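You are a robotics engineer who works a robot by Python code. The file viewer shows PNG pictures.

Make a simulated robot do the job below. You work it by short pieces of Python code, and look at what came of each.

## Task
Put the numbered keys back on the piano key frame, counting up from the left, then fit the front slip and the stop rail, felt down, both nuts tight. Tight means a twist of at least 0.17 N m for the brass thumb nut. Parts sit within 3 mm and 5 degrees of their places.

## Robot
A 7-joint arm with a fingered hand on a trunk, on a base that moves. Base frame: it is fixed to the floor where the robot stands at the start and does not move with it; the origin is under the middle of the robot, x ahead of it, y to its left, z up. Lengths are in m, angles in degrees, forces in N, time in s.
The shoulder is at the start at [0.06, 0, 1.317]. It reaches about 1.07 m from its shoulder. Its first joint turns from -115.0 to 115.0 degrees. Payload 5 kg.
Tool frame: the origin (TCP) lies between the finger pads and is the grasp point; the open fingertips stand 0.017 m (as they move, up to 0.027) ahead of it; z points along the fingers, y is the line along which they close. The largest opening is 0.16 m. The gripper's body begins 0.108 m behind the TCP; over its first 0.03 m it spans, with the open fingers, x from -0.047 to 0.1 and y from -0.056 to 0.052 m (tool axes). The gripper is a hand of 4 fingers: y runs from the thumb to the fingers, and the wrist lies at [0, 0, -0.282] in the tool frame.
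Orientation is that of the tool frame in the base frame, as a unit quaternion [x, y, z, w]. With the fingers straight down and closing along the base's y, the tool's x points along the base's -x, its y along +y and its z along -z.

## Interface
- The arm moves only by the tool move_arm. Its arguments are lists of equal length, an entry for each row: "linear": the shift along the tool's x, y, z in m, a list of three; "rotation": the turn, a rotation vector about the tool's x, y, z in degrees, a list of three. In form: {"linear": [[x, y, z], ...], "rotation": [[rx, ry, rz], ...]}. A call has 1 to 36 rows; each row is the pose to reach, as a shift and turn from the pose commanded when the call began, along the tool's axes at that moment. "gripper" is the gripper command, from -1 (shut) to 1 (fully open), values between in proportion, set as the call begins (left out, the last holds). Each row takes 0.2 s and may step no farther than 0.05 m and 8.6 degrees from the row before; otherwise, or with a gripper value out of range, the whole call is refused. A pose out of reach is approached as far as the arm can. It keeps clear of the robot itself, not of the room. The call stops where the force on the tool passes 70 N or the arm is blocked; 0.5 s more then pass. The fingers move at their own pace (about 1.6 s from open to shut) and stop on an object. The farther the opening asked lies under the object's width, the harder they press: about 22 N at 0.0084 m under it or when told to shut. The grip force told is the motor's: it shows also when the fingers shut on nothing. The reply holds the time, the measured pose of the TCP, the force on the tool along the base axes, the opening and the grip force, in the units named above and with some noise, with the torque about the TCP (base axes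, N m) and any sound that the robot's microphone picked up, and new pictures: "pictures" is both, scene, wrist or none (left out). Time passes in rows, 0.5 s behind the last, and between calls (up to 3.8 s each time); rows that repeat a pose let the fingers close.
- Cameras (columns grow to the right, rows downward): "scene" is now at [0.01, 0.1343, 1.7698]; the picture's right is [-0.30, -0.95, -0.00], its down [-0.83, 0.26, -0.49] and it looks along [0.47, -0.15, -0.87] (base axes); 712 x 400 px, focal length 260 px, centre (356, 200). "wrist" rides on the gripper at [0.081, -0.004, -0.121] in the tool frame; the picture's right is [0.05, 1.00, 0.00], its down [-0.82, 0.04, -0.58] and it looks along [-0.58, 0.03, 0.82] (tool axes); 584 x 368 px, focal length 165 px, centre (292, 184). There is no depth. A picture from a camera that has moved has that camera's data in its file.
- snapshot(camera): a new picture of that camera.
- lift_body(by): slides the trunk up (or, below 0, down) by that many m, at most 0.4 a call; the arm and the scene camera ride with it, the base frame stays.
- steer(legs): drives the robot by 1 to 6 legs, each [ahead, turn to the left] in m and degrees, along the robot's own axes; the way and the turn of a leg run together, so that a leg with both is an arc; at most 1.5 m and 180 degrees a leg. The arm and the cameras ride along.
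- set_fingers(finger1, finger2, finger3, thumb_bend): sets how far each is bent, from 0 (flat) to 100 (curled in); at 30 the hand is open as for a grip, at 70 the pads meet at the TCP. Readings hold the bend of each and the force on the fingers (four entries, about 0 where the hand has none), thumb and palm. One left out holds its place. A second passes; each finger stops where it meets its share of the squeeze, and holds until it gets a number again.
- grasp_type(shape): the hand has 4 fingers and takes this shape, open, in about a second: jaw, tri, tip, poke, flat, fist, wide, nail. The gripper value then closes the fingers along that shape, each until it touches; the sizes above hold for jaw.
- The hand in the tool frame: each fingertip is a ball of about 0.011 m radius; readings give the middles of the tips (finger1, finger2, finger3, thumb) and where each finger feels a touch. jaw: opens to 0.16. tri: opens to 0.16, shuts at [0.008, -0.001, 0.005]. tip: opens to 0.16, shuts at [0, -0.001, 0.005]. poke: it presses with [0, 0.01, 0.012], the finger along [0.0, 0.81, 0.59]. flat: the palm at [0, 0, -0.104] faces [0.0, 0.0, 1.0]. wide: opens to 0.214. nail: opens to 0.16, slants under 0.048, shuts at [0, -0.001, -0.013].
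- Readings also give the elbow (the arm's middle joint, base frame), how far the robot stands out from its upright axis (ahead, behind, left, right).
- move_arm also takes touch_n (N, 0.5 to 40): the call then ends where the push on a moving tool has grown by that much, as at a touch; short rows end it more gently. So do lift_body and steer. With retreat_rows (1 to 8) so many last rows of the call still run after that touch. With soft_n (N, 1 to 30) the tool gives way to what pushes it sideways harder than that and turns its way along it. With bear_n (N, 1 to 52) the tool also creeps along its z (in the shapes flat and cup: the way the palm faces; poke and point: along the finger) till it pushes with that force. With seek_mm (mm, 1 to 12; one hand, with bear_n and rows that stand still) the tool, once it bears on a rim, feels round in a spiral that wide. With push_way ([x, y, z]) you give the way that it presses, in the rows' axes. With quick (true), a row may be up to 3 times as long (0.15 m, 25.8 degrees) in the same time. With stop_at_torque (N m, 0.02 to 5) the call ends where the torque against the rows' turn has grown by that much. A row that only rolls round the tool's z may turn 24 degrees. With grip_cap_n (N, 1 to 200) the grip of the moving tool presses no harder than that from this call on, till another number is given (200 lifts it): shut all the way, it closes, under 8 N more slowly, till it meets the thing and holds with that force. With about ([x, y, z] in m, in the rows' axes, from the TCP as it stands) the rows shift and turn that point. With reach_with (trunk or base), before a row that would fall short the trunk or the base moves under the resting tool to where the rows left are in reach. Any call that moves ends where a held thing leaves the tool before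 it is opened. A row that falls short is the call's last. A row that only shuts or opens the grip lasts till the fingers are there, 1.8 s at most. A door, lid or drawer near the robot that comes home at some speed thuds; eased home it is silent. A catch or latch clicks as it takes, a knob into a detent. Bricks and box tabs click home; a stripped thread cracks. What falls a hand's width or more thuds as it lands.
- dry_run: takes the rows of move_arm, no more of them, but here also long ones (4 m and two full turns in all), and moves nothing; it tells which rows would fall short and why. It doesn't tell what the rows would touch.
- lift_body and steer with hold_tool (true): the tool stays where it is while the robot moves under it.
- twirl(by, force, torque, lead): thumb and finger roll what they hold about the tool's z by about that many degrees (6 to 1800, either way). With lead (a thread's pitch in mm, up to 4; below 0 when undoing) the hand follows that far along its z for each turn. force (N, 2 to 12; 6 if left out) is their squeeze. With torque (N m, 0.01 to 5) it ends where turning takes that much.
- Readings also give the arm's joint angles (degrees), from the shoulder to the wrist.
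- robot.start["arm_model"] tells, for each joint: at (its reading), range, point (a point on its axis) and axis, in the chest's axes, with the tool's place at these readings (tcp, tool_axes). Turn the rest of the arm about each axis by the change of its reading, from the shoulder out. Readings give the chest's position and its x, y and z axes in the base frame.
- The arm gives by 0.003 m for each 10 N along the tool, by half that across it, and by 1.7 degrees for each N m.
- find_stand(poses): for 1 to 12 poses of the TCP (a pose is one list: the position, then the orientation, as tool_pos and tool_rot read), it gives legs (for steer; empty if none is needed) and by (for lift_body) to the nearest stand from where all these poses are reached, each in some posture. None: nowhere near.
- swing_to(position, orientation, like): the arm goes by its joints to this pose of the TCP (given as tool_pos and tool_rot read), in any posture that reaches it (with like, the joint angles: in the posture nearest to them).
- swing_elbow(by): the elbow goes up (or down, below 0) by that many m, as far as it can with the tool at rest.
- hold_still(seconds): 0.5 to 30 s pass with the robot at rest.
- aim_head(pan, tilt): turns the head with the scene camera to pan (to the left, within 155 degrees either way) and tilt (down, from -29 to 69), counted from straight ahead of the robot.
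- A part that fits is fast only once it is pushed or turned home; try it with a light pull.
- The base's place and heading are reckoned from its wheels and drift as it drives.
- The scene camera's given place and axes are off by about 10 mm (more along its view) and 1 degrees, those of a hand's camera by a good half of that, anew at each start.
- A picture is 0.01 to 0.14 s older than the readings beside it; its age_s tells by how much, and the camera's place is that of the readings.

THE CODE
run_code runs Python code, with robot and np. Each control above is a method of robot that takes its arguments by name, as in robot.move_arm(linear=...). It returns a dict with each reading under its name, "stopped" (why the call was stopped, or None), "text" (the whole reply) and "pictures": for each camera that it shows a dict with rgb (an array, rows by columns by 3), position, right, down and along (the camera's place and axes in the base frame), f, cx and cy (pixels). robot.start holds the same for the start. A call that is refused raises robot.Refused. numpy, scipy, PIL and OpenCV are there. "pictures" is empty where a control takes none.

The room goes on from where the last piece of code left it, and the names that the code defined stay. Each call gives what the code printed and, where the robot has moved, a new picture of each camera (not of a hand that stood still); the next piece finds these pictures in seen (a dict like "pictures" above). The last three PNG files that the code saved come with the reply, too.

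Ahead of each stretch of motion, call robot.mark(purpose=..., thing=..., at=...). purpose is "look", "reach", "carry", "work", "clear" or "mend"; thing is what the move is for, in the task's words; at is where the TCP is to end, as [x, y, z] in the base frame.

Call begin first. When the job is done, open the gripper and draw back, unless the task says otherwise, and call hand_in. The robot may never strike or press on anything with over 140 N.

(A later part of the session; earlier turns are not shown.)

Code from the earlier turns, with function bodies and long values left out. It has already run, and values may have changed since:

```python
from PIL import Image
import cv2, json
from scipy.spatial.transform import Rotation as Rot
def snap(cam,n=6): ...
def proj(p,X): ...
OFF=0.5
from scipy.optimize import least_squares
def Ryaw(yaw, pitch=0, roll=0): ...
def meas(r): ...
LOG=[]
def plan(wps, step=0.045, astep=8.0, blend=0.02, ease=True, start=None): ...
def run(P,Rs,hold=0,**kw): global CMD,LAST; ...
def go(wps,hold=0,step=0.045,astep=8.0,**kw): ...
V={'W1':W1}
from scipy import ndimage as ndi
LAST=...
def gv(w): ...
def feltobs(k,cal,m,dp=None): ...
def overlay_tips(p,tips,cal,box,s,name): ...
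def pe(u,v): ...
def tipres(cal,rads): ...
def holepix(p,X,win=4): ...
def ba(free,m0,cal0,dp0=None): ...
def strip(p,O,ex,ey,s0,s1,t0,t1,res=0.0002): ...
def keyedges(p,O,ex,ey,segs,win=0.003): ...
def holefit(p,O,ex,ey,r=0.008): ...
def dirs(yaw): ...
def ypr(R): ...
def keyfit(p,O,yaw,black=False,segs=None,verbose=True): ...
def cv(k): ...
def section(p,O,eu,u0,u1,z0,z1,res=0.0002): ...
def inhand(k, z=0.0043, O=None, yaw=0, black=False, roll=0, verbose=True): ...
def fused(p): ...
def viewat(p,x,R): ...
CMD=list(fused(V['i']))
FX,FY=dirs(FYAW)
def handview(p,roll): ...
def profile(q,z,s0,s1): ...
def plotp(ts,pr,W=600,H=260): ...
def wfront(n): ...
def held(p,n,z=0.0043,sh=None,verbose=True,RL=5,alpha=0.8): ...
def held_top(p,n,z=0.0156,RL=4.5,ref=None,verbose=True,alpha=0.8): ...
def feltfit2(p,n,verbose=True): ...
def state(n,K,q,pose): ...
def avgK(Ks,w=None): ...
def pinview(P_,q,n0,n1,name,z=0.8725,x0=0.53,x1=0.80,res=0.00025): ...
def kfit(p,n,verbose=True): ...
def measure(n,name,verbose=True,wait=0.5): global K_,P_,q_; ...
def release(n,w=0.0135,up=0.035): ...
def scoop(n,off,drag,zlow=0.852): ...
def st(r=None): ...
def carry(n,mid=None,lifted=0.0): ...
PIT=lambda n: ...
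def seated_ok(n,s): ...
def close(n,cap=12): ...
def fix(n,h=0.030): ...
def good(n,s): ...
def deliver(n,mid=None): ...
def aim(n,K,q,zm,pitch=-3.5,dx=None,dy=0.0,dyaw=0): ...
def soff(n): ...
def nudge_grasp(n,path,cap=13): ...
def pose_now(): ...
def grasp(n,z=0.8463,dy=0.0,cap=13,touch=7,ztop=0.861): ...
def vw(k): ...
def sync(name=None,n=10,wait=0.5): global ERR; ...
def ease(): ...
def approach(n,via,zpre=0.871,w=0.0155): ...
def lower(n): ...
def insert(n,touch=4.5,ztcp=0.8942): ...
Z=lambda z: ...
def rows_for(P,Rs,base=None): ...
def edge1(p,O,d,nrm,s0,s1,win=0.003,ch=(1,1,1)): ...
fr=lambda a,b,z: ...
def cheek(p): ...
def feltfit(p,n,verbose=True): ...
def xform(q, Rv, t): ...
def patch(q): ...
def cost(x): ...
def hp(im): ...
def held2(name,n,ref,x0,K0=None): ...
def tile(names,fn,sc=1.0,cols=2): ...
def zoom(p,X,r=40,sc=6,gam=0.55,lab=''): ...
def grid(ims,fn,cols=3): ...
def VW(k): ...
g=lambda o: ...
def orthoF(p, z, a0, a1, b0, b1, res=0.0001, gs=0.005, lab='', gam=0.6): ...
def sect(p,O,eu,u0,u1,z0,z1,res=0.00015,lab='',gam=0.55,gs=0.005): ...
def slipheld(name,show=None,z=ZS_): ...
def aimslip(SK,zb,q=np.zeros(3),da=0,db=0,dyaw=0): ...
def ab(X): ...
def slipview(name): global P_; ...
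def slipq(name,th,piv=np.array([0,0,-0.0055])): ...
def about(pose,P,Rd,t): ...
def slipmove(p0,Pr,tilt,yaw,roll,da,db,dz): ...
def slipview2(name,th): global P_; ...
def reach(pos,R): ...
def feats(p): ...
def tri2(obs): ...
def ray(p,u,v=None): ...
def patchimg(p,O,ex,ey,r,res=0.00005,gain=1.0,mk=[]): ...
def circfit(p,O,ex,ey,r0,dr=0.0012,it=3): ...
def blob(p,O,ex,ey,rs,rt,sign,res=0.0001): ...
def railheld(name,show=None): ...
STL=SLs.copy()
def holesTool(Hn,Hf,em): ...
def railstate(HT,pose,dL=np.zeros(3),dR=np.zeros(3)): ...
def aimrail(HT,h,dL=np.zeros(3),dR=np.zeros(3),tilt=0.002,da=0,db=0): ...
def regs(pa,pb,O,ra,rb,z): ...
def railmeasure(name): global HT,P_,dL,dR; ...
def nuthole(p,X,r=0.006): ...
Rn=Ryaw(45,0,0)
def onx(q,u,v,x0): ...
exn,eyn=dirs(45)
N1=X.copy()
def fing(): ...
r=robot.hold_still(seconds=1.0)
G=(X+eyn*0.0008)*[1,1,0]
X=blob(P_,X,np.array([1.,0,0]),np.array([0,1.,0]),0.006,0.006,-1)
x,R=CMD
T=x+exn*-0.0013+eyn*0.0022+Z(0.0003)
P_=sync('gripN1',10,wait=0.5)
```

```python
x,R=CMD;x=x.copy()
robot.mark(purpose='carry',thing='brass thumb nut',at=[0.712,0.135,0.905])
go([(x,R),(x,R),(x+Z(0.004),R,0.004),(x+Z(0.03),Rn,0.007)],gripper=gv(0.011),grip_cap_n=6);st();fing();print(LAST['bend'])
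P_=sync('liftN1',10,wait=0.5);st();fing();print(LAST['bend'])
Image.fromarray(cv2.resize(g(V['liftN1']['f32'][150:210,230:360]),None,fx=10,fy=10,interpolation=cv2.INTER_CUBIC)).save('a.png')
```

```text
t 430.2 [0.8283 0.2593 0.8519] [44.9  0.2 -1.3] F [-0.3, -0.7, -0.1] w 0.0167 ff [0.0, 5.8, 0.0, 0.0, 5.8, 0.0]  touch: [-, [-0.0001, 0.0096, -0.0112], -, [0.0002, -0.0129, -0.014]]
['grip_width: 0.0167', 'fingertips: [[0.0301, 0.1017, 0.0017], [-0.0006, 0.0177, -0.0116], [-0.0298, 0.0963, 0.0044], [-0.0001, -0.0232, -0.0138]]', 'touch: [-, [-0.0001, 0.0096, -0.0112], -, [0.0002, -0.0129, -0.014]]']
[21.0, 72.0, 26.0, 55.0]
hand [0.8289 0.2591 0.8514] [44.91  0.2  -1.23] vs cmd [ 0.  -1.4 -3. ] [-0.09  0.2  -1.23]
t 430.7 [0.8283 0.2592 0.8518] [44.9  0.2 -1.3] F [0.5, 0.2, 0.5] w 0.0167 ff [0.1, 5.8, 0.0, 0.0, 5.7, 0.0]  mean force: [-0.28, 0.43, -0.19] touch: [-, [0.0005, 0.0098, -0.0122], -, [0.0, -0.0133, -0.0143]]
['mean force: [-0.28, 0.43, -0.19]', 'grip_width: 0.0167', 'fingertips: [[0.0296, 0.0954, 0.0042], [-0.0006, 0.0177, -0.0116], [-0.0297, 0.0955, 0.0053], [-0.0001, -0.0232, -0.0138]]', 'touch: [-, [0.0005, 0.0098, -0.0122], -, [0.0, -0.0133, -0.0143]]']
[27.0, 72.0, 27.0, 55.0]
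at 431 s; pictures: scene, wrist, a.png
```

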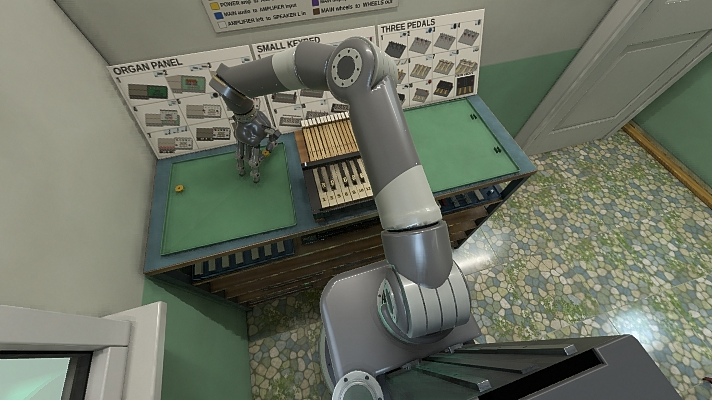

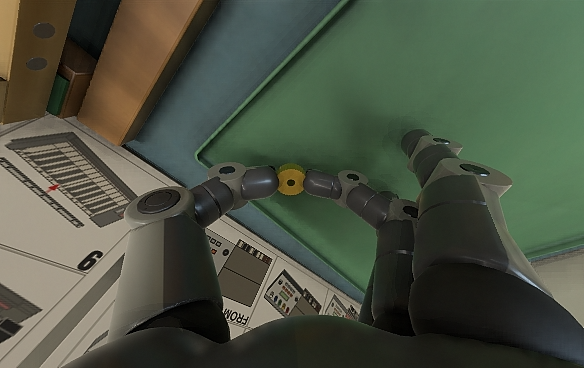

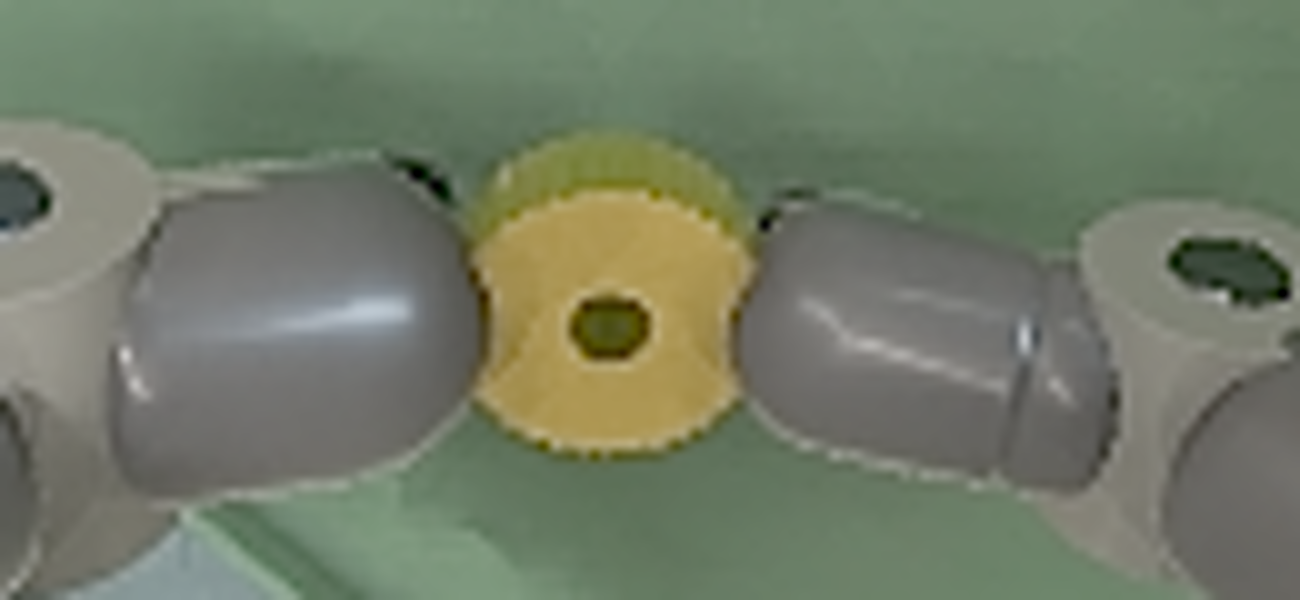

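```python
def edgepts(p,O,ex,ey,r0,angs,dr=0.0012,ch=None):
    an=np.radians(angs);rs=np.arange(r0-dr-0.0006,r0+dr+0.0006,0.00005)
    X=O+rs[None,:,None]*(np.cos(an)[:,None,None]*ex+np.sin(an)[:,None,None]*ey)
    uv=proj(p,X).astype(np.float32);im=cv2.remap(p['f32'],uv[...,0]-OFF,uv[...,1]-OFF,cv2.INTER_CUBIC)
    im=im@np.array(ch if ch is not None else (1,0,0),float)
    gd=abs(ndi.gaussian_filter1d(im,4,axis=1,order=1))*(abs(rs-r0)<dr)
    w=np.clip(gd-0.5*gd.max(1,keepdims=True),0,None);rr=(w@rs)/w.sum(1)
    return O+rr[:,None]*(np.cos(an)[:,None]*ex+np.sin(an)[:,None]*ey)
def topfit(p,O,ex,ey,angs):
    O=np.array(O,float)
    for _ in range(3):
        E=edgepts(p,O,ex,ey,0.0125,angs);e=np.c_[(E-O)@ex,(E-O)@ey]
        f=least_squares(lambda x:(np.hypot(*(e-x[:2]).T)-x[2])/0.0002,[0,0,0.0125],loss='soft_l1',x_scale=0.001);O=O+ex*f.x[0]+ey*f.x[1]
    return O,f.x[2],np.std(f.fun)*0.2
EX,EY=np.array([1.,0,0]),np.array([0,1.,0]);arc=np.r_[np.arange(-45,46,5),np.arange(135,226,5)]
# diameter on the mat against assumed height
for k in['preN1','preH1','lowN1']:
    p=vw(k);print(k,np.round(p['position'],4),[ (z,np.round(topfit(p,blob(p,np.r_[(0.8654,0.2227) if k!='lowN1' else (0.8307,0.258),z],EX,EY,0.006,0.006,-1),exn,eyn,np.arange(0,360,5))[1]*2000,2)) for z in(0.835,0.837,0.839)])
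for k in['scR','preR']:
    p=vw(k);print(k,np.round(p['position'],4),[ (z,np.round(topfit(p,blob(p,np.r_[0.7885,0.5534,z],EX,EY,0.006,0.006,-1),EX,EY,np.arange(0,360,5))[1]*2000,2)) for z in(0.835,0.837,0.839)])
q=viewat(V['liftN1'],np.zeros(3),Rot.identity())
for z in(-0.012,-0.013,-0.014,-0.015):
    h=blob(q,[0,-0.0015,z],EX,EY,0.005,0.005,-1);O,r,e=topfit(q,h,EX,EY,arc);print(z,np.round(h*1000,2),np.round(O*1000,2),round(r*2000,2),round(e,2))
```

```text
preN1 [0.8165 0.1708 0.9947] [(0.835, np.float64(25.05)), (0.837, np.float64(24.74)), (0.839, np.float64(24.43))]
preH1 [0.8091 0.1765 0.9872] [(0.835, np.float64(25.02)), (0.837, np.float64(24.69)), (0.839, np.float64(24.37))]
lowN1 [0.7853 0.2044 0.9414] [(0.835, np.float64(25.15)), (0.837, np.float64(24.68)), (0.839, np.float64(24.21))]
scR [0.8444 0.556  0.9649] [(0.835, np.float64(25.07)), (0.837, np.float64(24.68)), (0.839, np.float64(24.29))]
preR [0.8628 0.5305 1.0051] [(0.835, np.float64(24.93)), (0.837, np.float64(24.63)), (0.839, np.float64(24.34))]
-0.012 [ -1.84  -1.46 -12.  ] [ -1.89  -1.54 -12.  ] 25.08 0.16
-0.013 [ -1.15  -1.51 -13.  ] [ -1.2   -1.58 -13.  ] 24.85 0.16
-0.014 [ -0.46  -1.55 -14.  ] [ -0.5   -1.62 -14.  ] 24.62 0.15
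-0.015 [  0.24  -1.59 -15.  ] [  0.19  -1.66 -15.  ] 24.38 0.15
at 431 s; pictures: none, as the robot has not moved
```

```python
NH=0.0133
def nutheld(name,verbose=True):
    q=viewat(V[name],np.zeros(3),Rot.identity());z=-0.0137
    for _ in range(3):
        h=blob(q,[0,-0.0015,z],EX,EY,0.005,0.005,-1);O,r,e=topfit(q,h,EX,EY,arc);z=-0.1188+(z+0.1188)*0.01234/r
    if verbose: print('nut top in tool',np.round(O*1000,2),'hole',np.round(h*1000,2),round(e,2))
    return O
NT=nutheld('liftN1')
def aimnut(NT,S,h,R): return S+Z(h+NH)-R.apply(NT),R
RL1=Ryaw(-62,0,1.0);x,R=CMD
T,_=aimnut(NT,STL,0.025,RL1)
wp=[(x+Z(0.03),Ryaw(40,0,0),0.02),((0.80,0.23,0.935),Ryaw(5,0,0.5)),(T+[0.008,0.008,0.008],Ryaw(-58,0,1)),(T,RL1,0.006)]
P,Rs=plan(wp+[aimnut(NT,STL,-0.012,RL1)],0.03,8);L,Rr=rows_for(P,Rs);t=robot.dry_run(linear=L,rotation=Rr)['text'];print(len(P),t)
if t.startswith('every'):
    go(wp,step=0.03,astep=8);st();fing()
    P_=sync('overN1',14);NT=nutheld('overN1')
    Image.fromarray(cv2.resize(g(V['overN1']['f32'][130:210,230:360]),None,fx=10,fy=10,interpolation=cv2.INTER_CUBIC)).save('a.png')
    grid([orthoF(P_,z,-0.035,0.005,0.11,0.16,res=0.00008,lab=str(z)) for z in(0.896,0.907)],'b.png',2)
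```

```text
nut top in tool [ -0.7   -1.61 -13.72] hole [ -0.65  -1.54 -13.72] 0.15
18 every row is in reach
fingertips at the last pose, as now bent (base frame): [[0.784, 0.208, 0.893], [0.73, 0.145, 0.907], [0.812, 0.155, 0.892], [0.694, 0.125, 0.908]]
t 434.6 [0.7146 0.1352 0.9311] [-61.6  -0.1   1.2] F [-1.8, -0.6, -0.6] w 0.0167 ff [0.0, 5.8, 0.0, 0.1, 5.8, 0.0]  touch: [-, [-0.0002, 0.0089, -0.0114], -, [-0.0003, -0.0138, -0.0145]]
['grip_width: 0.0167', 'fingertips: [[0.0305, 0.0933, 0.0037], [-0.0006, 0.0177, -0.0116], [-0.0297, 0.0955, 0.0053], [-0.0001, -0.0232, -0.0138]]', 'touch: [-, [-0.0002, 0.0089, -0.0114], -, [-0.0003, -0.0138, -0.0145]]']
hand [0.715  0.1353 0.9306] [-61.79  -0.14   1.2 ] vs cmd [ 1.5 -0.8 -1. ] [ 0.21 -0.14  0.2 ]
nut top in tool [  0.48  -1.46 -15.81] hole [  0.76  -1.65 -15.81] 0.36
at 435 s; pictures: scene, wrist, a.png, b.png
```

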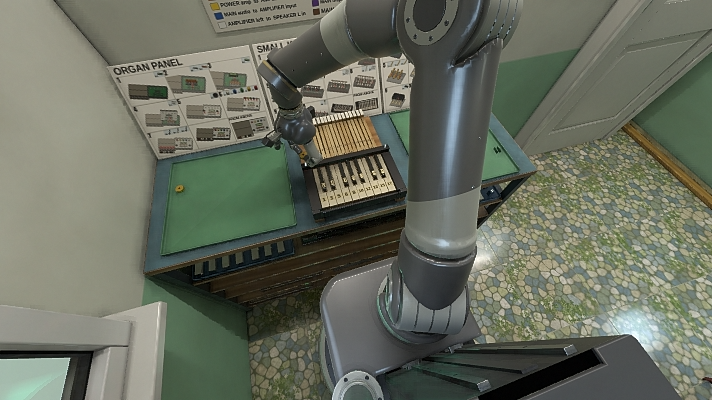

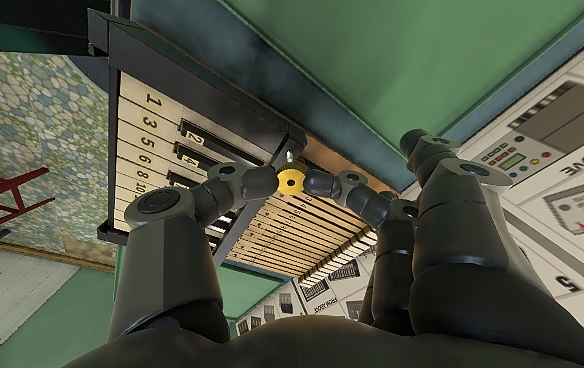

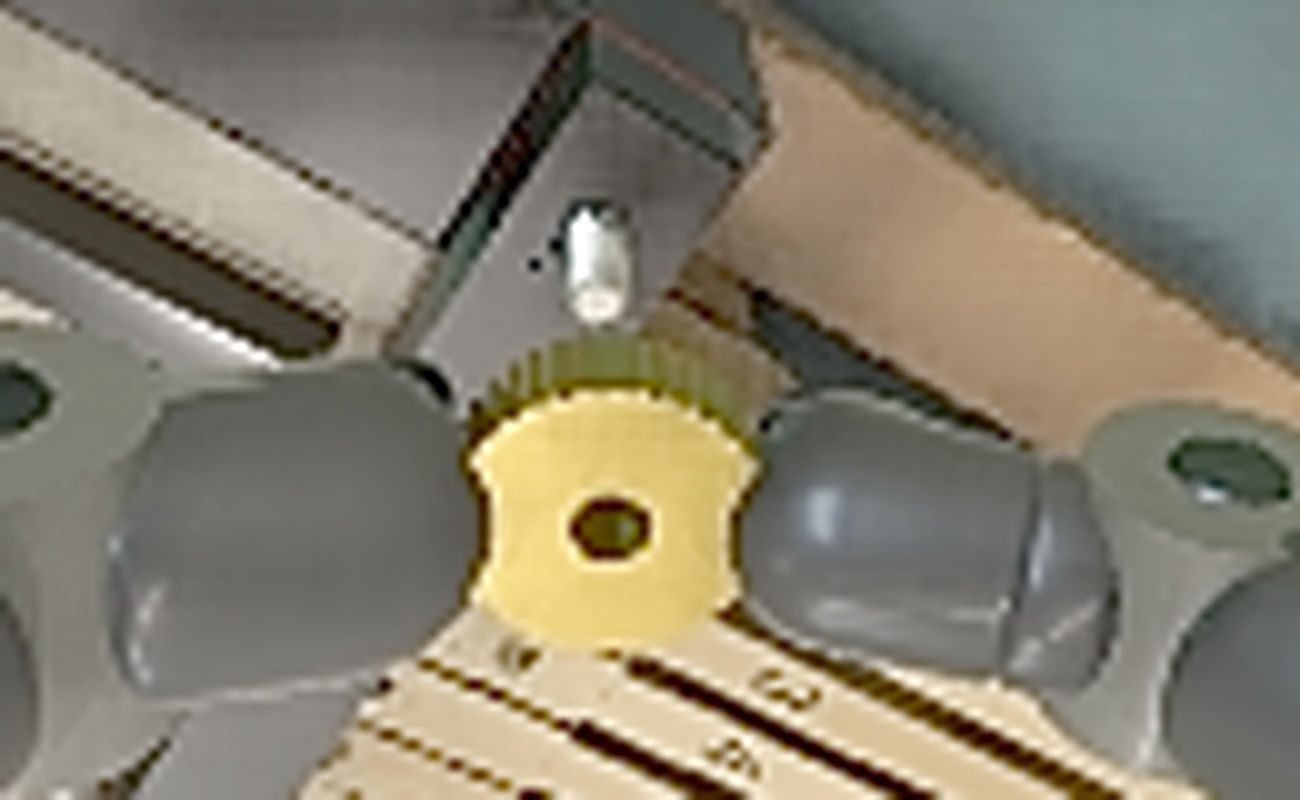

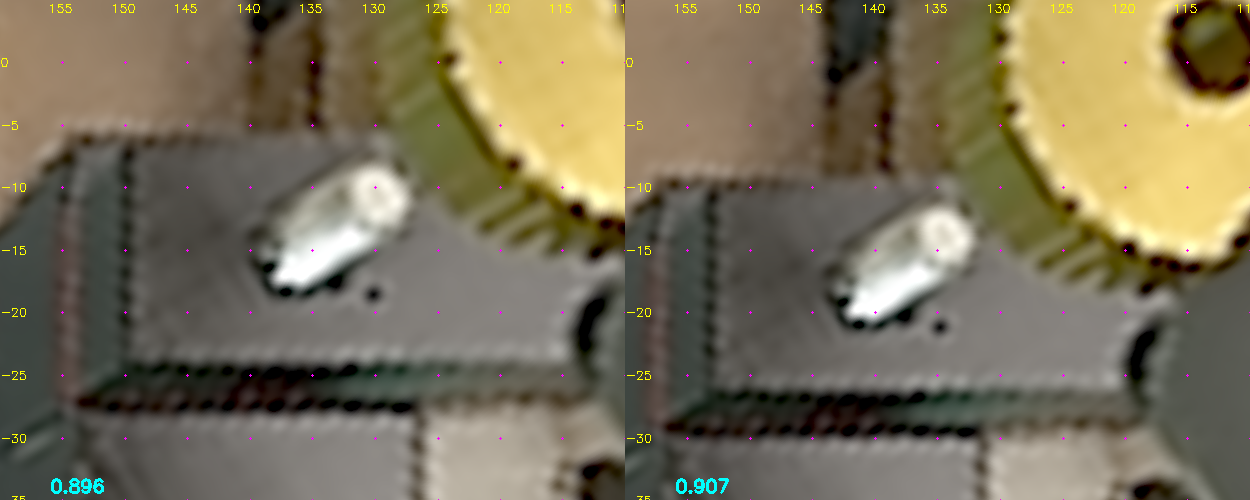

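```python
NT=nutheld('liftN1',False)
SLn=fr(-0.0146,0.1348,0.908)
def nutstate(S):
    d=CMD[0]+CMD[1].apply(NT)-Z(NH)-S;print('nut bottom - stud top (a,b,z mm)',np.round([d@FX*1000,d@FY*1000,d[2]*1000],2))
nutstate(SLn);ease()
go([(*aimnut(NT,SLn,0.012,RL1),0.005),(*aimnut(NT,SLn,0.003,RL1),0.003)]);st()
P_=sync('nearN1',12);nutstate(SLn)
def railref(p):
    # rail end and front/rear top edges near the left stud
    return np.round(np.array([edge1(p,fr(-0.0244,0.144,0.896),FY,FX,-0.003,0.003,win=0.002),edge1(p,fr(-0.015,0.1497,0.896),FX,FY,-0.006,0.004,win=0.002)])*1000,2)
print(railref(vw('overN1')),railref(P_))
grid([orthoF(p,0.896,-0.035,0.005,0.12,0.17,res=0.00008) for p in(vw('overN1'),P_)],'b.png',2)
```

```text
nut bottom - stud top (a,b,z mm) [ 1.06 -0.46 22.99]
t 436.6 [0.7146 0.1364 0.9092] [-62.3  -0.1   1.1] F [0.2, -0.3, 0.0] w 0.0173 ff [0.0, 6.2, 0.0, 0.1, 6.2, 0.0]  touch: [-, [-0.0007, 0.0089, -0.0124], -, [0.0002, -0.0131, -0.014]]
hand [0.7141 0.1359 0.9096] [-62.22  -0.11   1.14] vs cmd [ 0.3  0.1 -1. ] [-0.22 -0.11  0.14]
nut bottom - stud top (a,b,z mm) [0.2  0.12 1.97]
[ 0.53 -0.25] [0.52 1.4 ]
at 437 s; pictures: scene, wrist, b.png
```

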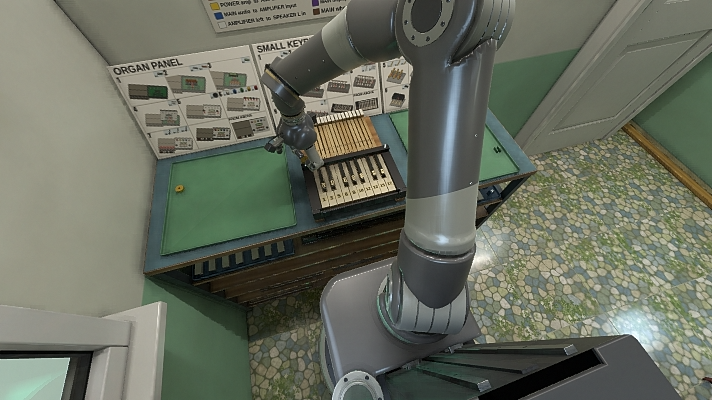

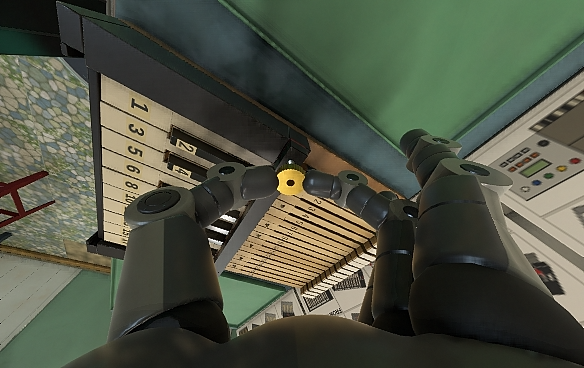

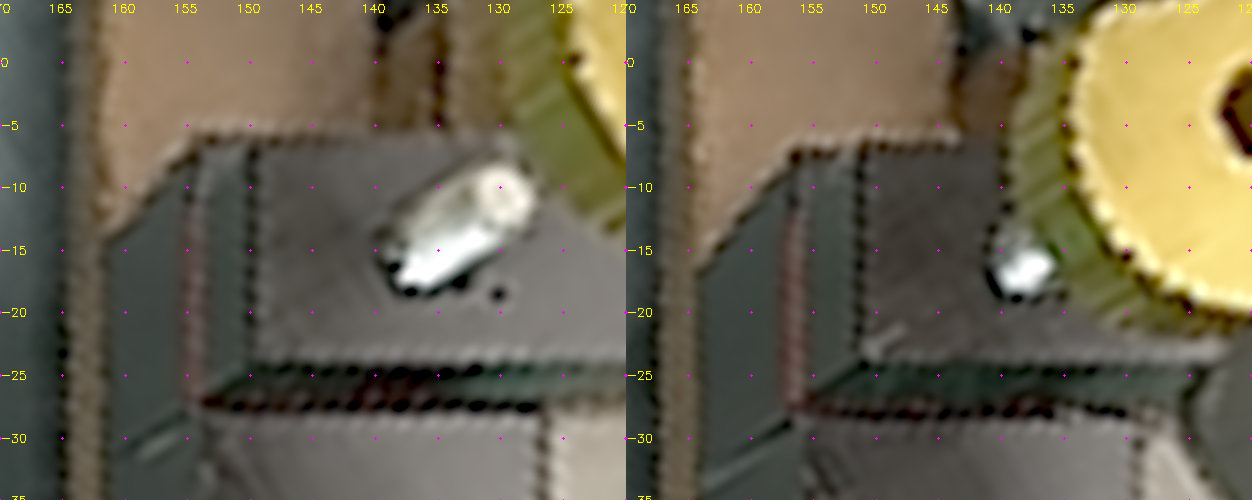

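```python
SLn=fr(-0.0149,0.1363,0.908);ease()
go([(*aimnut(NT,SLn,0.002,RL1),0.002),(*aimnut(NT,SLn,-0.011,RL1),0.0015)],touch_n=4);st();fing()
P_=sync('onN1',12);nutstate(SLn);fing();print(railref(P_))
ims=[cv2.resize(g(V[k]['f32'][140:205,255:330]),None,fx=9,fy=9,interpolation=cv2.INTER_CUBIC) for k in('nearN1','onN1')];grid(ims,'a.png',2)
```

```text
t 439.1 [0.7132 0.1377 0.9051] [-62.    0.1   0.9] F [0.2, 1.2, 2.3] w 0.0179 ff [0.0, 6.9, 0.1, 0.0, 6.8, 0.1] STOP stopped in row 7: the force on the tool changed by as much a touch: [-, [0.0007, 0.0088, -0.0136], -, [-0.0002, -0.0134, -0.0142]]
['grip_width: 0.0179', 'fingertips: [[0.0305, 0.0933, 0.0037], [-0.0002, 0.0165, -0.0126], [-0.0297, 0.0955, 0.0053], [0.0002, -0.0243, -0.0137]]', 'touch: [-, [0.0007, 0.0088, -0.0136], -, [-0.0002, -0.0134, -0.0142]]', "stopped in row 7: the force on the tool changed by as much as was asked; the commanded pose now lies on the row's line, as far along as the tool got"]
hand [0.7136 0.1371 0.906 ] [-61.92   0.1    0.92] vs cmd [ 0.4 -0.6  0.9] [ 0.09 -0.02  0.06]
nut bottom - stud top (a,b,z mm) [-0.02 -0.25 -1.57]
['mean force: [-0.15, 0.23, 0.34]', 'grip_width: 0.0173', 'fingertips: [[0.0305, 0.0933, 0.0037], [-0.0002, 0.0165, -0.0126], [-0.0297, 0.0955, 0.0053], [0.0002, -0.0243, -0.0137]]', 'touch: [-, [0.0002, 0.0093, -0.0117], -, [0.0007, -0.0135, -0.0141]]']
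[0.31 0.84]
at 440 s; pictures: scene, wrist, a.png
```

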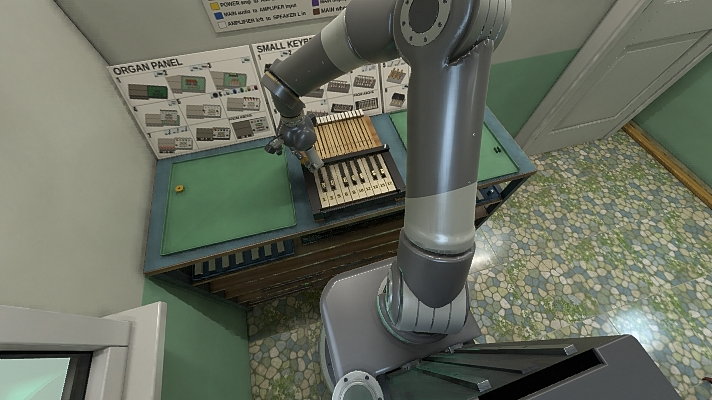

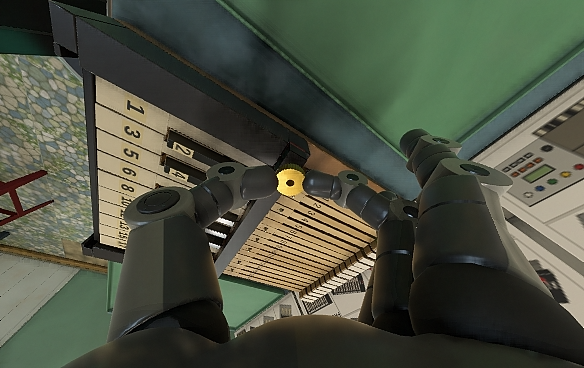

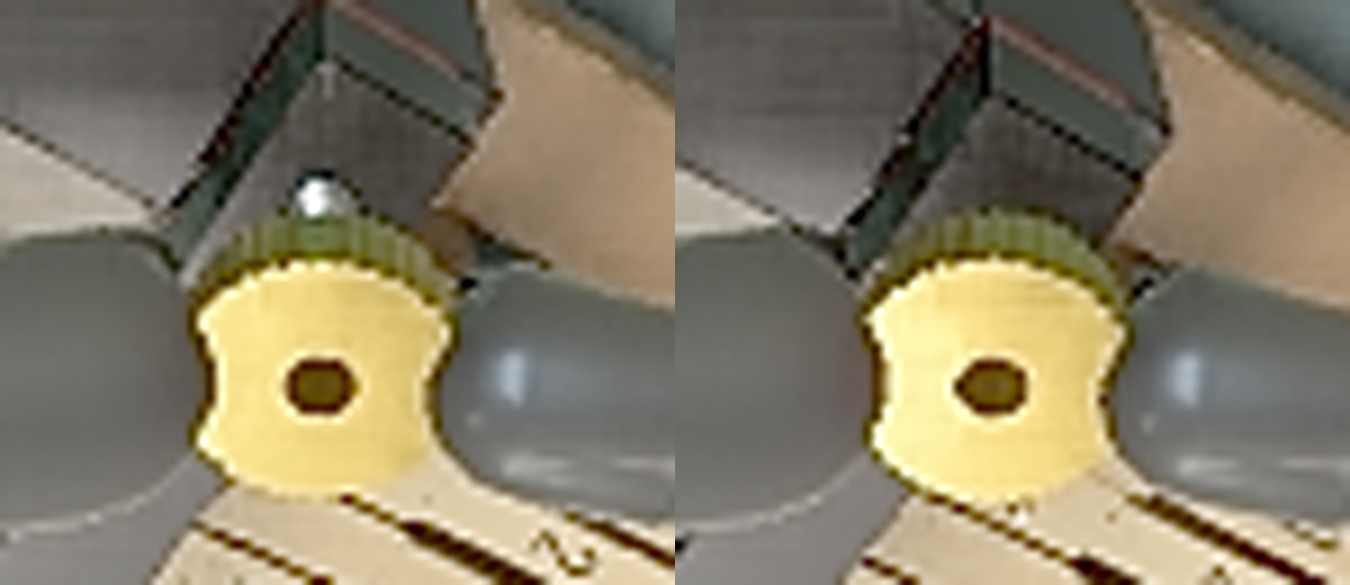

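```python
def nutprof(k):
    q=viewat(V[k],np.zeros(3),Rot.identity())
    ss,ts,im,ok=strip(q,np.array([0,-0.0016,-0.0137]),EX,EY,-0.018,0.022,-0.016,0.016,0.00007)
    return g(im)[::-1]
ims=[nutprof(k).copy() for k in('liftN1','overN1','nearN1','onN1')]
for im in ims:
    c=(int(0.016/0.00007),int((0.022+0.0007)/0.00007));cv2.circle(im,c,int(0.01234/0.00007),(255,0,255),1);cv2.circle(im,c,int(0.003/0.00007),(255,0,255),1)
    cv2.line(im,(0,int((0.022-0.0164)/0.00007)),(im.shape[1],int((0.022-0.0164)/0.00007)),(0,255,255),1)
grid(ims,'a.png',2)
S=snap('scene',16);Image.fromarray(g(cv2.resize(S['f32'][135:185,280:340],None,fx=14,fy=14,interpolation=cv2.INTER_CUBIC))).save('c.png')
```

```text
at 440 s; pictures: a.png, c.png
```

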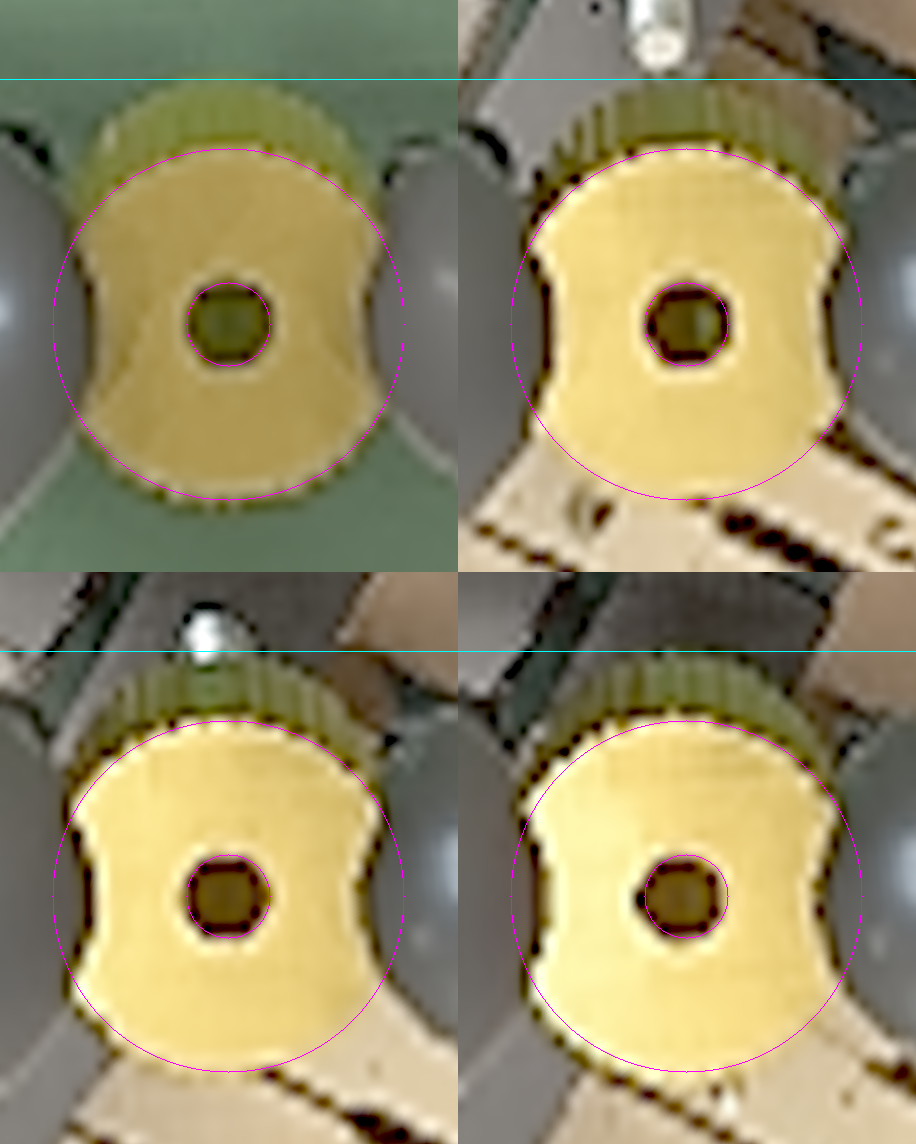

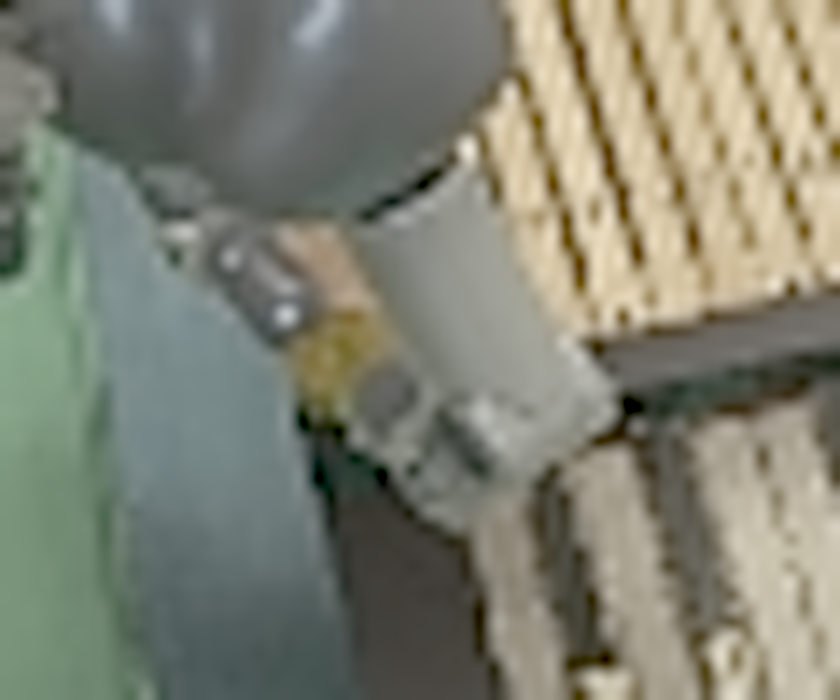

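```python
robot.mark(purpose='work',thing='brass thumb nut',at=[float(CMD[0][0]),float(CMD[0][1]),0.896])
def turnwps(ang,n,lead=0.0):
    x,R=CMD;Pn=x+R.apply(NT)
    return [about((x,R),Pn,Rot.from_rotvec([0,0,-ang*k/n],degrees=True),Z(-lead*ang*k/n/360)) for k in range(1,n+1)]
z0=LAST['tool_pos'][2]
w=[tuple(CMD)]*3+turnwps(36,6)
run([a for a,b in w],[b for a,b in w],hold=2,bear_n=3);st();fing();print(LAST['text'])
P_=sync('onN1b',12);nutstate(SLn)
ims=[nutprof(k).copy() for k in('onN1','onN1b')]
for im in ims:
    c=(int(0.016/0.00007),int((0.022+0.0007)/0.00007));cv2.circle(im,c,int(0.01234/0.00007),(255,0,255),1);cv2.circle(im,c,int(0.003/0.00007),(255,0,255),1)
    cv2.line(im,(0,int((0.022-0.0164)/0.00007)),(im.shape[1],int((0.022-0.0164)/0.00007)),(0,255,255),1)
grid(ims,'a.png',2)
```

```text
t 441.9 [0.7144 0.1359 0.8973] [-97.9   0.3   0.7] F [1.6, -1.8, 2.0] w 0.0177 ff [0.0, 6.4, 0.0, 0.0, 4.6, 0.1]  mean force: [1.54, -2.29, 2.05] touch: [-, [0.0003, 0.0098, -0.0118], -, [-0.0003, -0.0133, -0.0135]]
['mean force: [1.54, -2.29, 2.05]', 'grip_width: 0.0177', 'fingertips: [[0.0305, 0.0933, 0.0037], [-0.0001, 0.0175, -0.0118], [-0.0297, 0.0955, 0.0053], [-0.0002, -0.0229, -0.0139]]', 'touch: [-, [0.0003, 0.0098, -0.0118], -, [-0.0003, -0.0133, -0.0135]]']
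time_s: 441.9
tool_pos: [0.7144, 0.1359, 0.8973]
tool_rot: [0.754, 0.657, 0.006, 0.003]
contact_force: [1.6, -1.8, 2.0]
mean force: [1.54, -2.29, 2.05]
wrist_torque: [0.04, 0.06, 0.02]
grip_width: 0.0177
gripper_force: 6.2
shape: nail
bend: [27.0, 72.0, 27.0, 55.0]
finger forces: [0.0, 6.4, 0.0, 0.0, 4.6, 0.1]
fingertips: [[0.0305, 0.0933, 0.0037], [-0.0001, 0.0175, -0.0118], [-0.0297, 0.0955, 0.0053], [-0.0002, -0.0229, -0.0139]]
touch: [-, [0.0003, 0.0098, -0.0118], -, [-0.0003, -0.0133, -0.0135]]
joint angles: [14.9, 31.3, 37.6, 108.9, -40.3, 55.5, 29.0]
elbow: [0.4447, -0.0353, 1.4159]
joints allow a turn about the tool's z of: [260.0, -210.0]
trunk travel left (down, up): [-0.71, 0.28]
robot x, y, heading: [0.1583, 0.0002, -0.2]
stands out: [0.668, 0.302, 0.345, 0.345]
chest position: [0.158, -0.0006, 1.1002]
chest axes: [[1.0, -0.001, -0.0001], [0.001, 1.0, 0.0001], [0.0001, -0.0001, 1.0]]
head pan, tilt: [-17.5, 60.6]
hand [0.715  0.1357 0.8969] [-97.65   0.23   0.64] vs cmd [ 0.6 -0.2 -0.4] [ 0.22 -0.06 -0.08]
nut bottom - stud top (a,b,z mm) [  0.81  -0.63 -10.74]
at 442 s; pictures: scene, wrist, a.png
```

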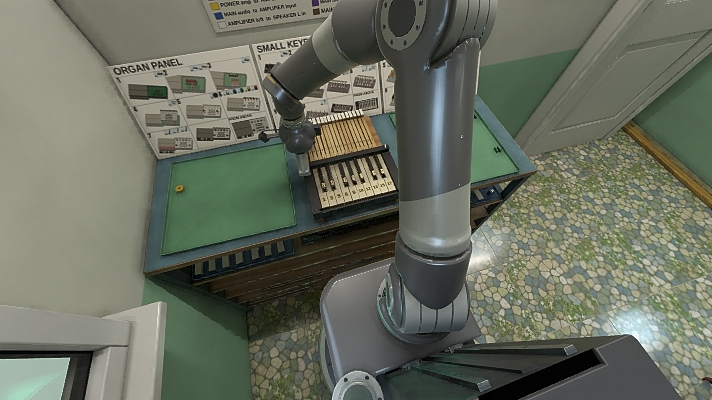

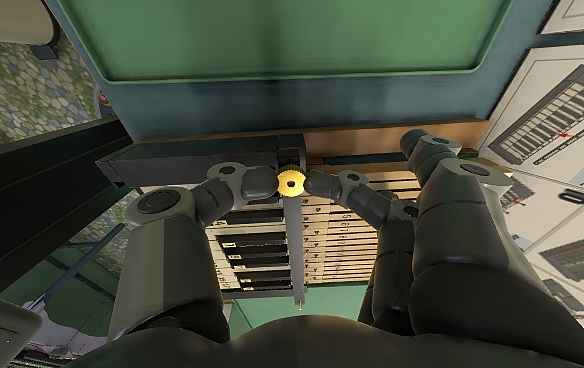

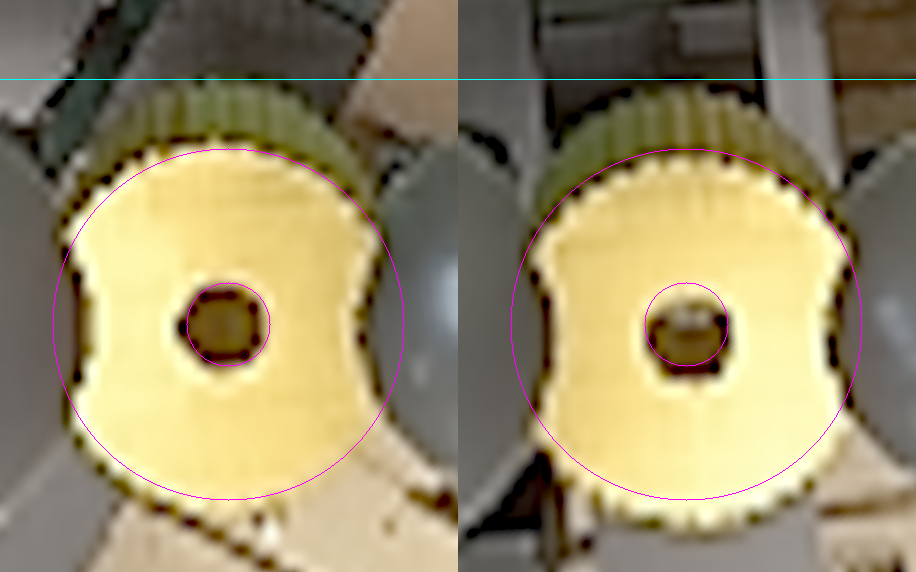

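```python
x,R=CMD
go([(x+[0.0001,-0.0013,-0.0005],R)]);st()
r=robot.twirl(by=1440,force=8,torque=0.22,lead=1.0);LAST=r;print(r['text']);CMD=list(meas(r))
P_=sync('twN1',12,wait=0)
Image.fromarray(cv2.resize(g(V['twN1']['f32'][140:220,230:360]),None,fx=10,fy=10,interpolation=cv2.INTER_CUBIC)).save('a.png')
```

```text
t 442.9 [0.7144 0.1355 0.8971] [-97.5   0.2   0.6] F [1.8, 0.1, 3.4] w 0.0182 ff [0.1, 6.6, 0.1, 0.0, 5.1, 0.1]  touch: [-, [-0.0002, 0.01, -0.0131], -, [-0.0005, -0.0131, -0.0137]]
time_s: 468.2
tool_pos: [0.7136, 0.1352, 0.8995]
tool_rot: [0.974, 0.224, 0.013, 0.006]
contact_force: [2.0, 0.2, 0.3]
mean force: [0.57, -0.01, 0.35]
wrist_torque: [0.01, 0.01, 0.11]
grip_width: 0.0243
gripper_force: 0.1
shape: nail
bend: [27.0, 70.0, 26.0, 54.0]
finger forces: [0.1, 0.1, 1.3, 0.0, 0.1, 0.0]
fingertips: [[0.0296, 0.0947, 0.0035], [-0.0002, 0.022, -0.0109], [-0.0295, 0.0955, 0.0038], [-0.0007, -0.0265, -0.0139]]
touch: [-, -, [-0.0388, 0.0907, 0.005], -]
joint angles: [-1.1, 26.5, 17.6, 109.8, -25.7, 51.2, 76.1]
elbow: [0.4224, 0.0134, 1.4309]
trunk travel left (down, up): [-0.71, 0.28]
robot x, y, heading: [0.1583, 0.0002, -0.2]
stands out: [0.65, 0.302, 0.345, 0.345]
chest position: [0.1581, -0.0004, 1.1002]
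chest axes: [[1.0, -0.001, -0.0002], [0.001, 1.0, -0.0001], [0.0002, 0.0001, 1.0]]
head pan, tilt: [-17.5, 60.6]
fingers rolled: 143.0
strokes: 4
stopped: the twist at the wrist rose to the torque asked for
hand [0.7136 0.1351 0.8992] [-154.11    1.34    0.92] vs cmd [-0.  -0.1 -0.3] [-0.02  0.04 -0.08]
at 468 s; pictures: scene, wrist, a.png
```

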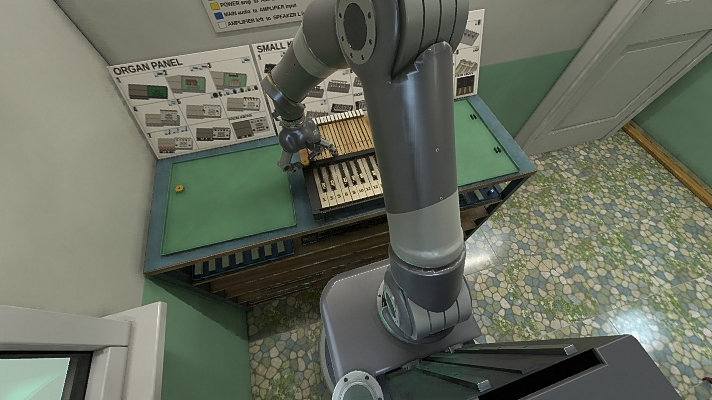

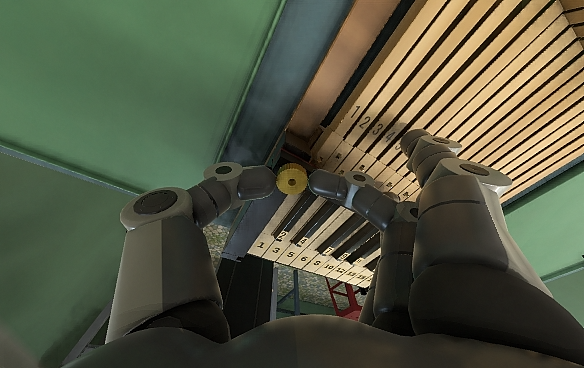

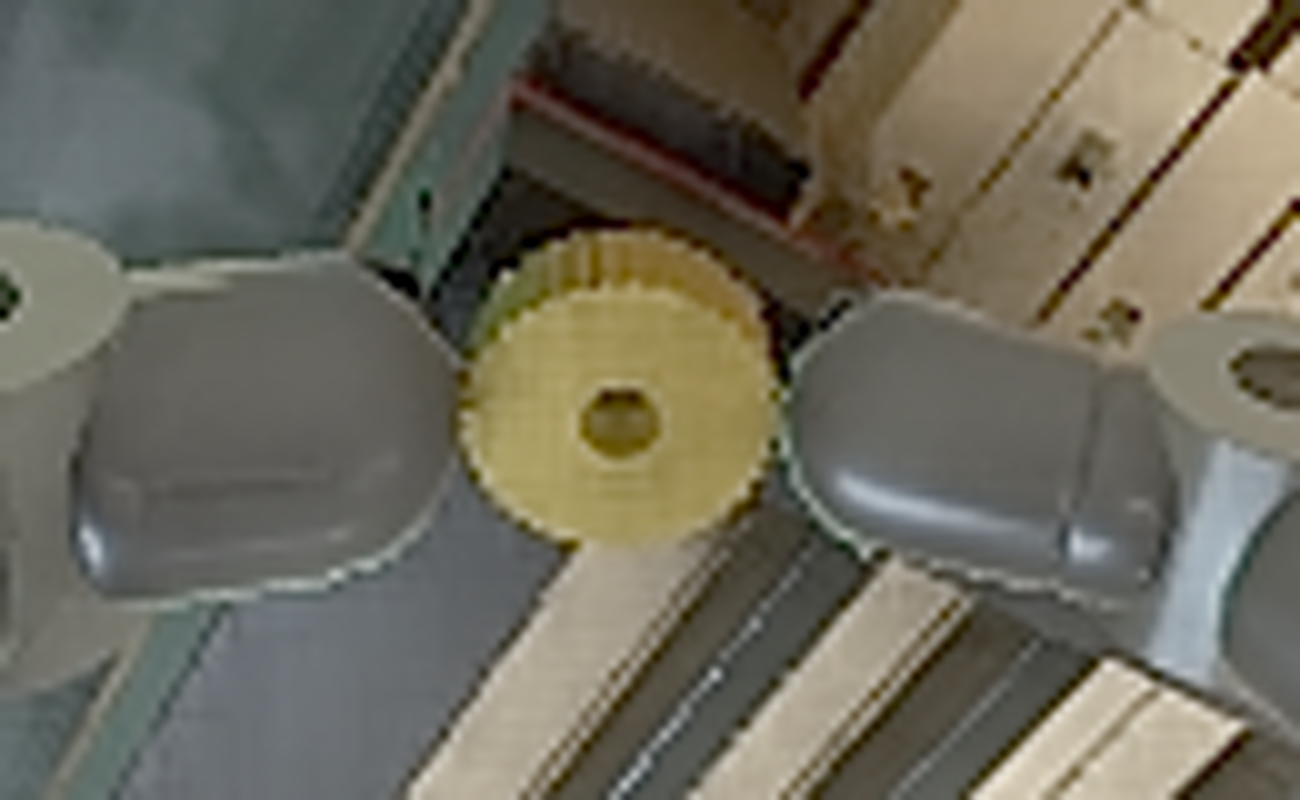

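```python
def nutworld(k,S,z0=0.911,angs=None):
    p=vw(k);e1,e2=dirs(ypr(V[k]['pose'][1])[0] if V[k].get('pose') else ypr(CMD[1])[0]);z=z0
    h=blob(p,[S[0],S[1],z],EX,EY,0.005,0.005,-1);return h
for k,yw in(('onN1b',-97.7),('twN1',-154.1)):
    p=vw(k);e1,e2=dirs(yw)
    for z in(0.908,0.910,0.912):
        h=blob(p,[0.713,0.135,z],EX,EY,0.005,0.005,-1);O,r,e=topfit(p,h,e1,e2,np.r_[np.arange(-60,-9,5),np.arange(10,61,5),np.arange(120,241,5)])
        print(k,z,np.round(ab(h)*1000,1),np.round(ab(O)*1000,1),round(r*2000,2),round(e,2))
ims=[orthoF(vw(k),0.896,-0.04,0.01,0.11,0.165,res=0.00009,lab=k) for k in('onN1b','twN1')];grid(ims,'b.png',2)
```

```text
onN1b 0.908 [-14.1 132.5 908. ] [-14.  132.7 908. ] 25.71 0.16
onN1b 0.91 [-14.  133.9 910. ] [-13.9 134.1 910. ] 25.24 0.15
onN1b 0.912 [-13.9 135.3 912. ] [-13.9 135.5 912. ] 24.77 0.15
twN1 0.908 [-16.8 134.9 908. ] [-17.2 134.5 908. ] 25.52 0.28
twN1 0.91 [-15.7 135.6 910. ] [-16.1 135.2 910. ] 25.11 0.27
twN1 0.912 [-14.6 136.3 912. ] [-14.9 135.8 912. ] 24.71 0.32
at 468 s; pictures: b.png
```

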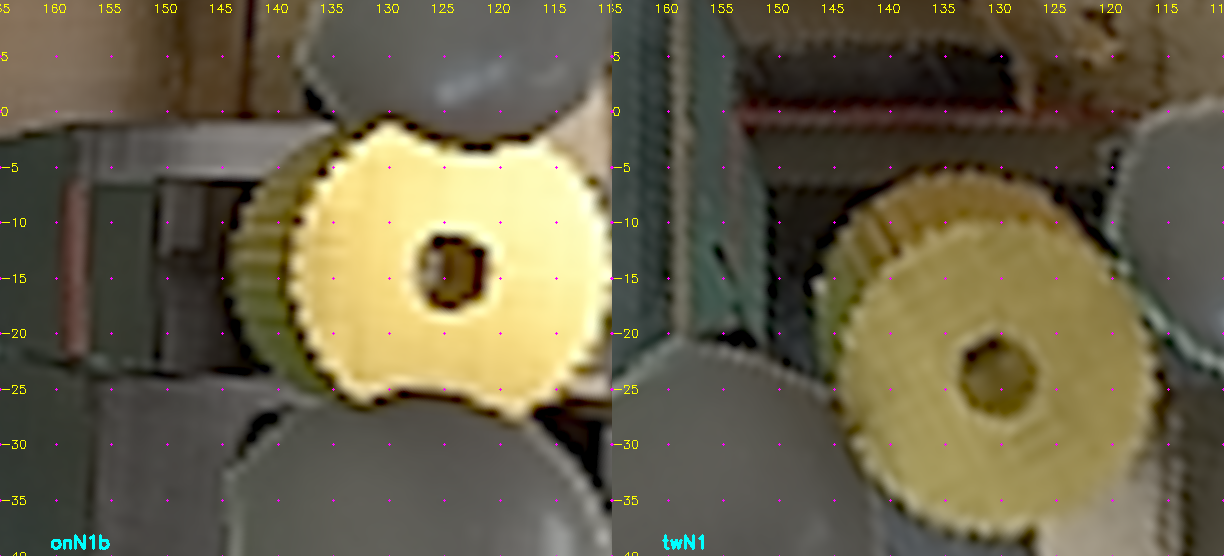

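```python
NP=np.array([0,-0.0018,0]);NC=fr(-0.0145,0.1355,0)
def spin(ang,step,shift=np.zeros(3),end=np.zeros(3),hold=0,pre=0,level=True,**kw):
    """turn about the nut's axis by ang (+ = clockwise from above); shift: world shift made in the first row, end: in a last row"""
    global LAST,CMD
    x,R=CMD;Pn=x+R.apply(NP)
    R0=Ryaw(ypr(R)[0],0,0) if level else R
    sg=np.sign(ang);first=min(abs(ang),min(step,8.0));n=int(np.ceil((abs(ang)-first)/step-1e-9))
    A=[0]*pre+[first*sg]+[sg*(first+(abs(ang)-first)*k/n) for k in range(1,n+1)]
    Rs=[R0*Rot.from_rotvec([0,0,a],degrees=True) for a in A];Ps=[Pn+shift]*len(A)
    if np.linalg.norm(end)>0: Ps.append(Pn+shift+end);Rs.append(Rs[-1])
    Ps+=[Ps[-1]]*hold;Rs+=[Rs[-1]]*hold
    lin=[R.inv().apply(p-Pn).tolist() for p in Ps];rot=[(R.inv()*r).as_rotvec(degrees=True).tolist() for r in Rs]
    kw.setdefault('pictures','none')
    r=robot.move_arm(linear=lin,rotation=rot,about=NP.tolist(),**kw);LAST=r;LOG.append({k:v for k,v in r.items() if k!='pictures'})
    CMD=list(meas(r)) if r['stopped'] else [Ps[-1]-Rs[-1].apply(NP),Rs[-1]]
    return r
def nutrel(name,z=0.912):
    global P_
    P_=sync(name,10);e1,e2=dirs(ypr(CMD[1])[0]);h=blob(P_,[NC[0],NC[1],z],EX,EY,0.005,0.005,-1)
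    O,r,e=topfit(P_,h,e1,e2,np.r_[np.arange(-60,61,5),np.arange(120,241,5)]);d=(h+O)/2-CMD[0]-CMD[1].apply(NP);d[2]=0
    print('nut at',np.round(ab(h)*1000,1),np.round(ab(O)*1000,1),'dia',round(r*2000,2),round(e,2),'vs pinch',np.round([d@e1*1000,d@e2*1000],2));return d
x,R=CMD;sh=NC-(x+R.apply(NP));sh[2]=0
robot.mark(purpose='work',thing='brass thumb nut',at=[float(NC[0]),float(NC[1]),0.897])
try: spin(-179,22,shift=sh,end=Z(0.897-x[2]),gripper=gv(0.030))
except robot.Refused as e:
    print('refused',e);spin(-179,8.4,shift=sh,end=Z(0.897-x[2]),gripper=gv(0.030))
st();d=nutrel('reN1');fing();print(LAST['bend'])
```

```text
t 470.6 [0.7116 0.137  0.8988] [24.7 -0.1  0.1] F [0.2, -0.5, 0.3] w 0.0289 ff [0.0, 0.1, 0.0, 0.0, 0.0, 0.0]  
hand [0.7118 0.1368 0.8982] [24.43 -0.11  0.06] vs cmd [-0.1  0.2  1.2] [-0.46 -0.11  0.06]
nut at [-13.3 136.8 912. ] [-13.1 136.7 912. ] dia 24.74 0.23 vs pinch [1.7  0.35]
['mean force: [0.12, -0.14, 0.17]', 'grip_width: 0.0289', 'fingertips: [[0.0311, 0.124, -0.015], [-0.0001, 0.0255, -0.0112], [-0.0295, 0.126, -0.0153], [-0.0003, -0.0284, -0.0142]]']
[2.0, 68.0, 1.0, 53.0]
at 471 s; pictures: scene, wrist
```

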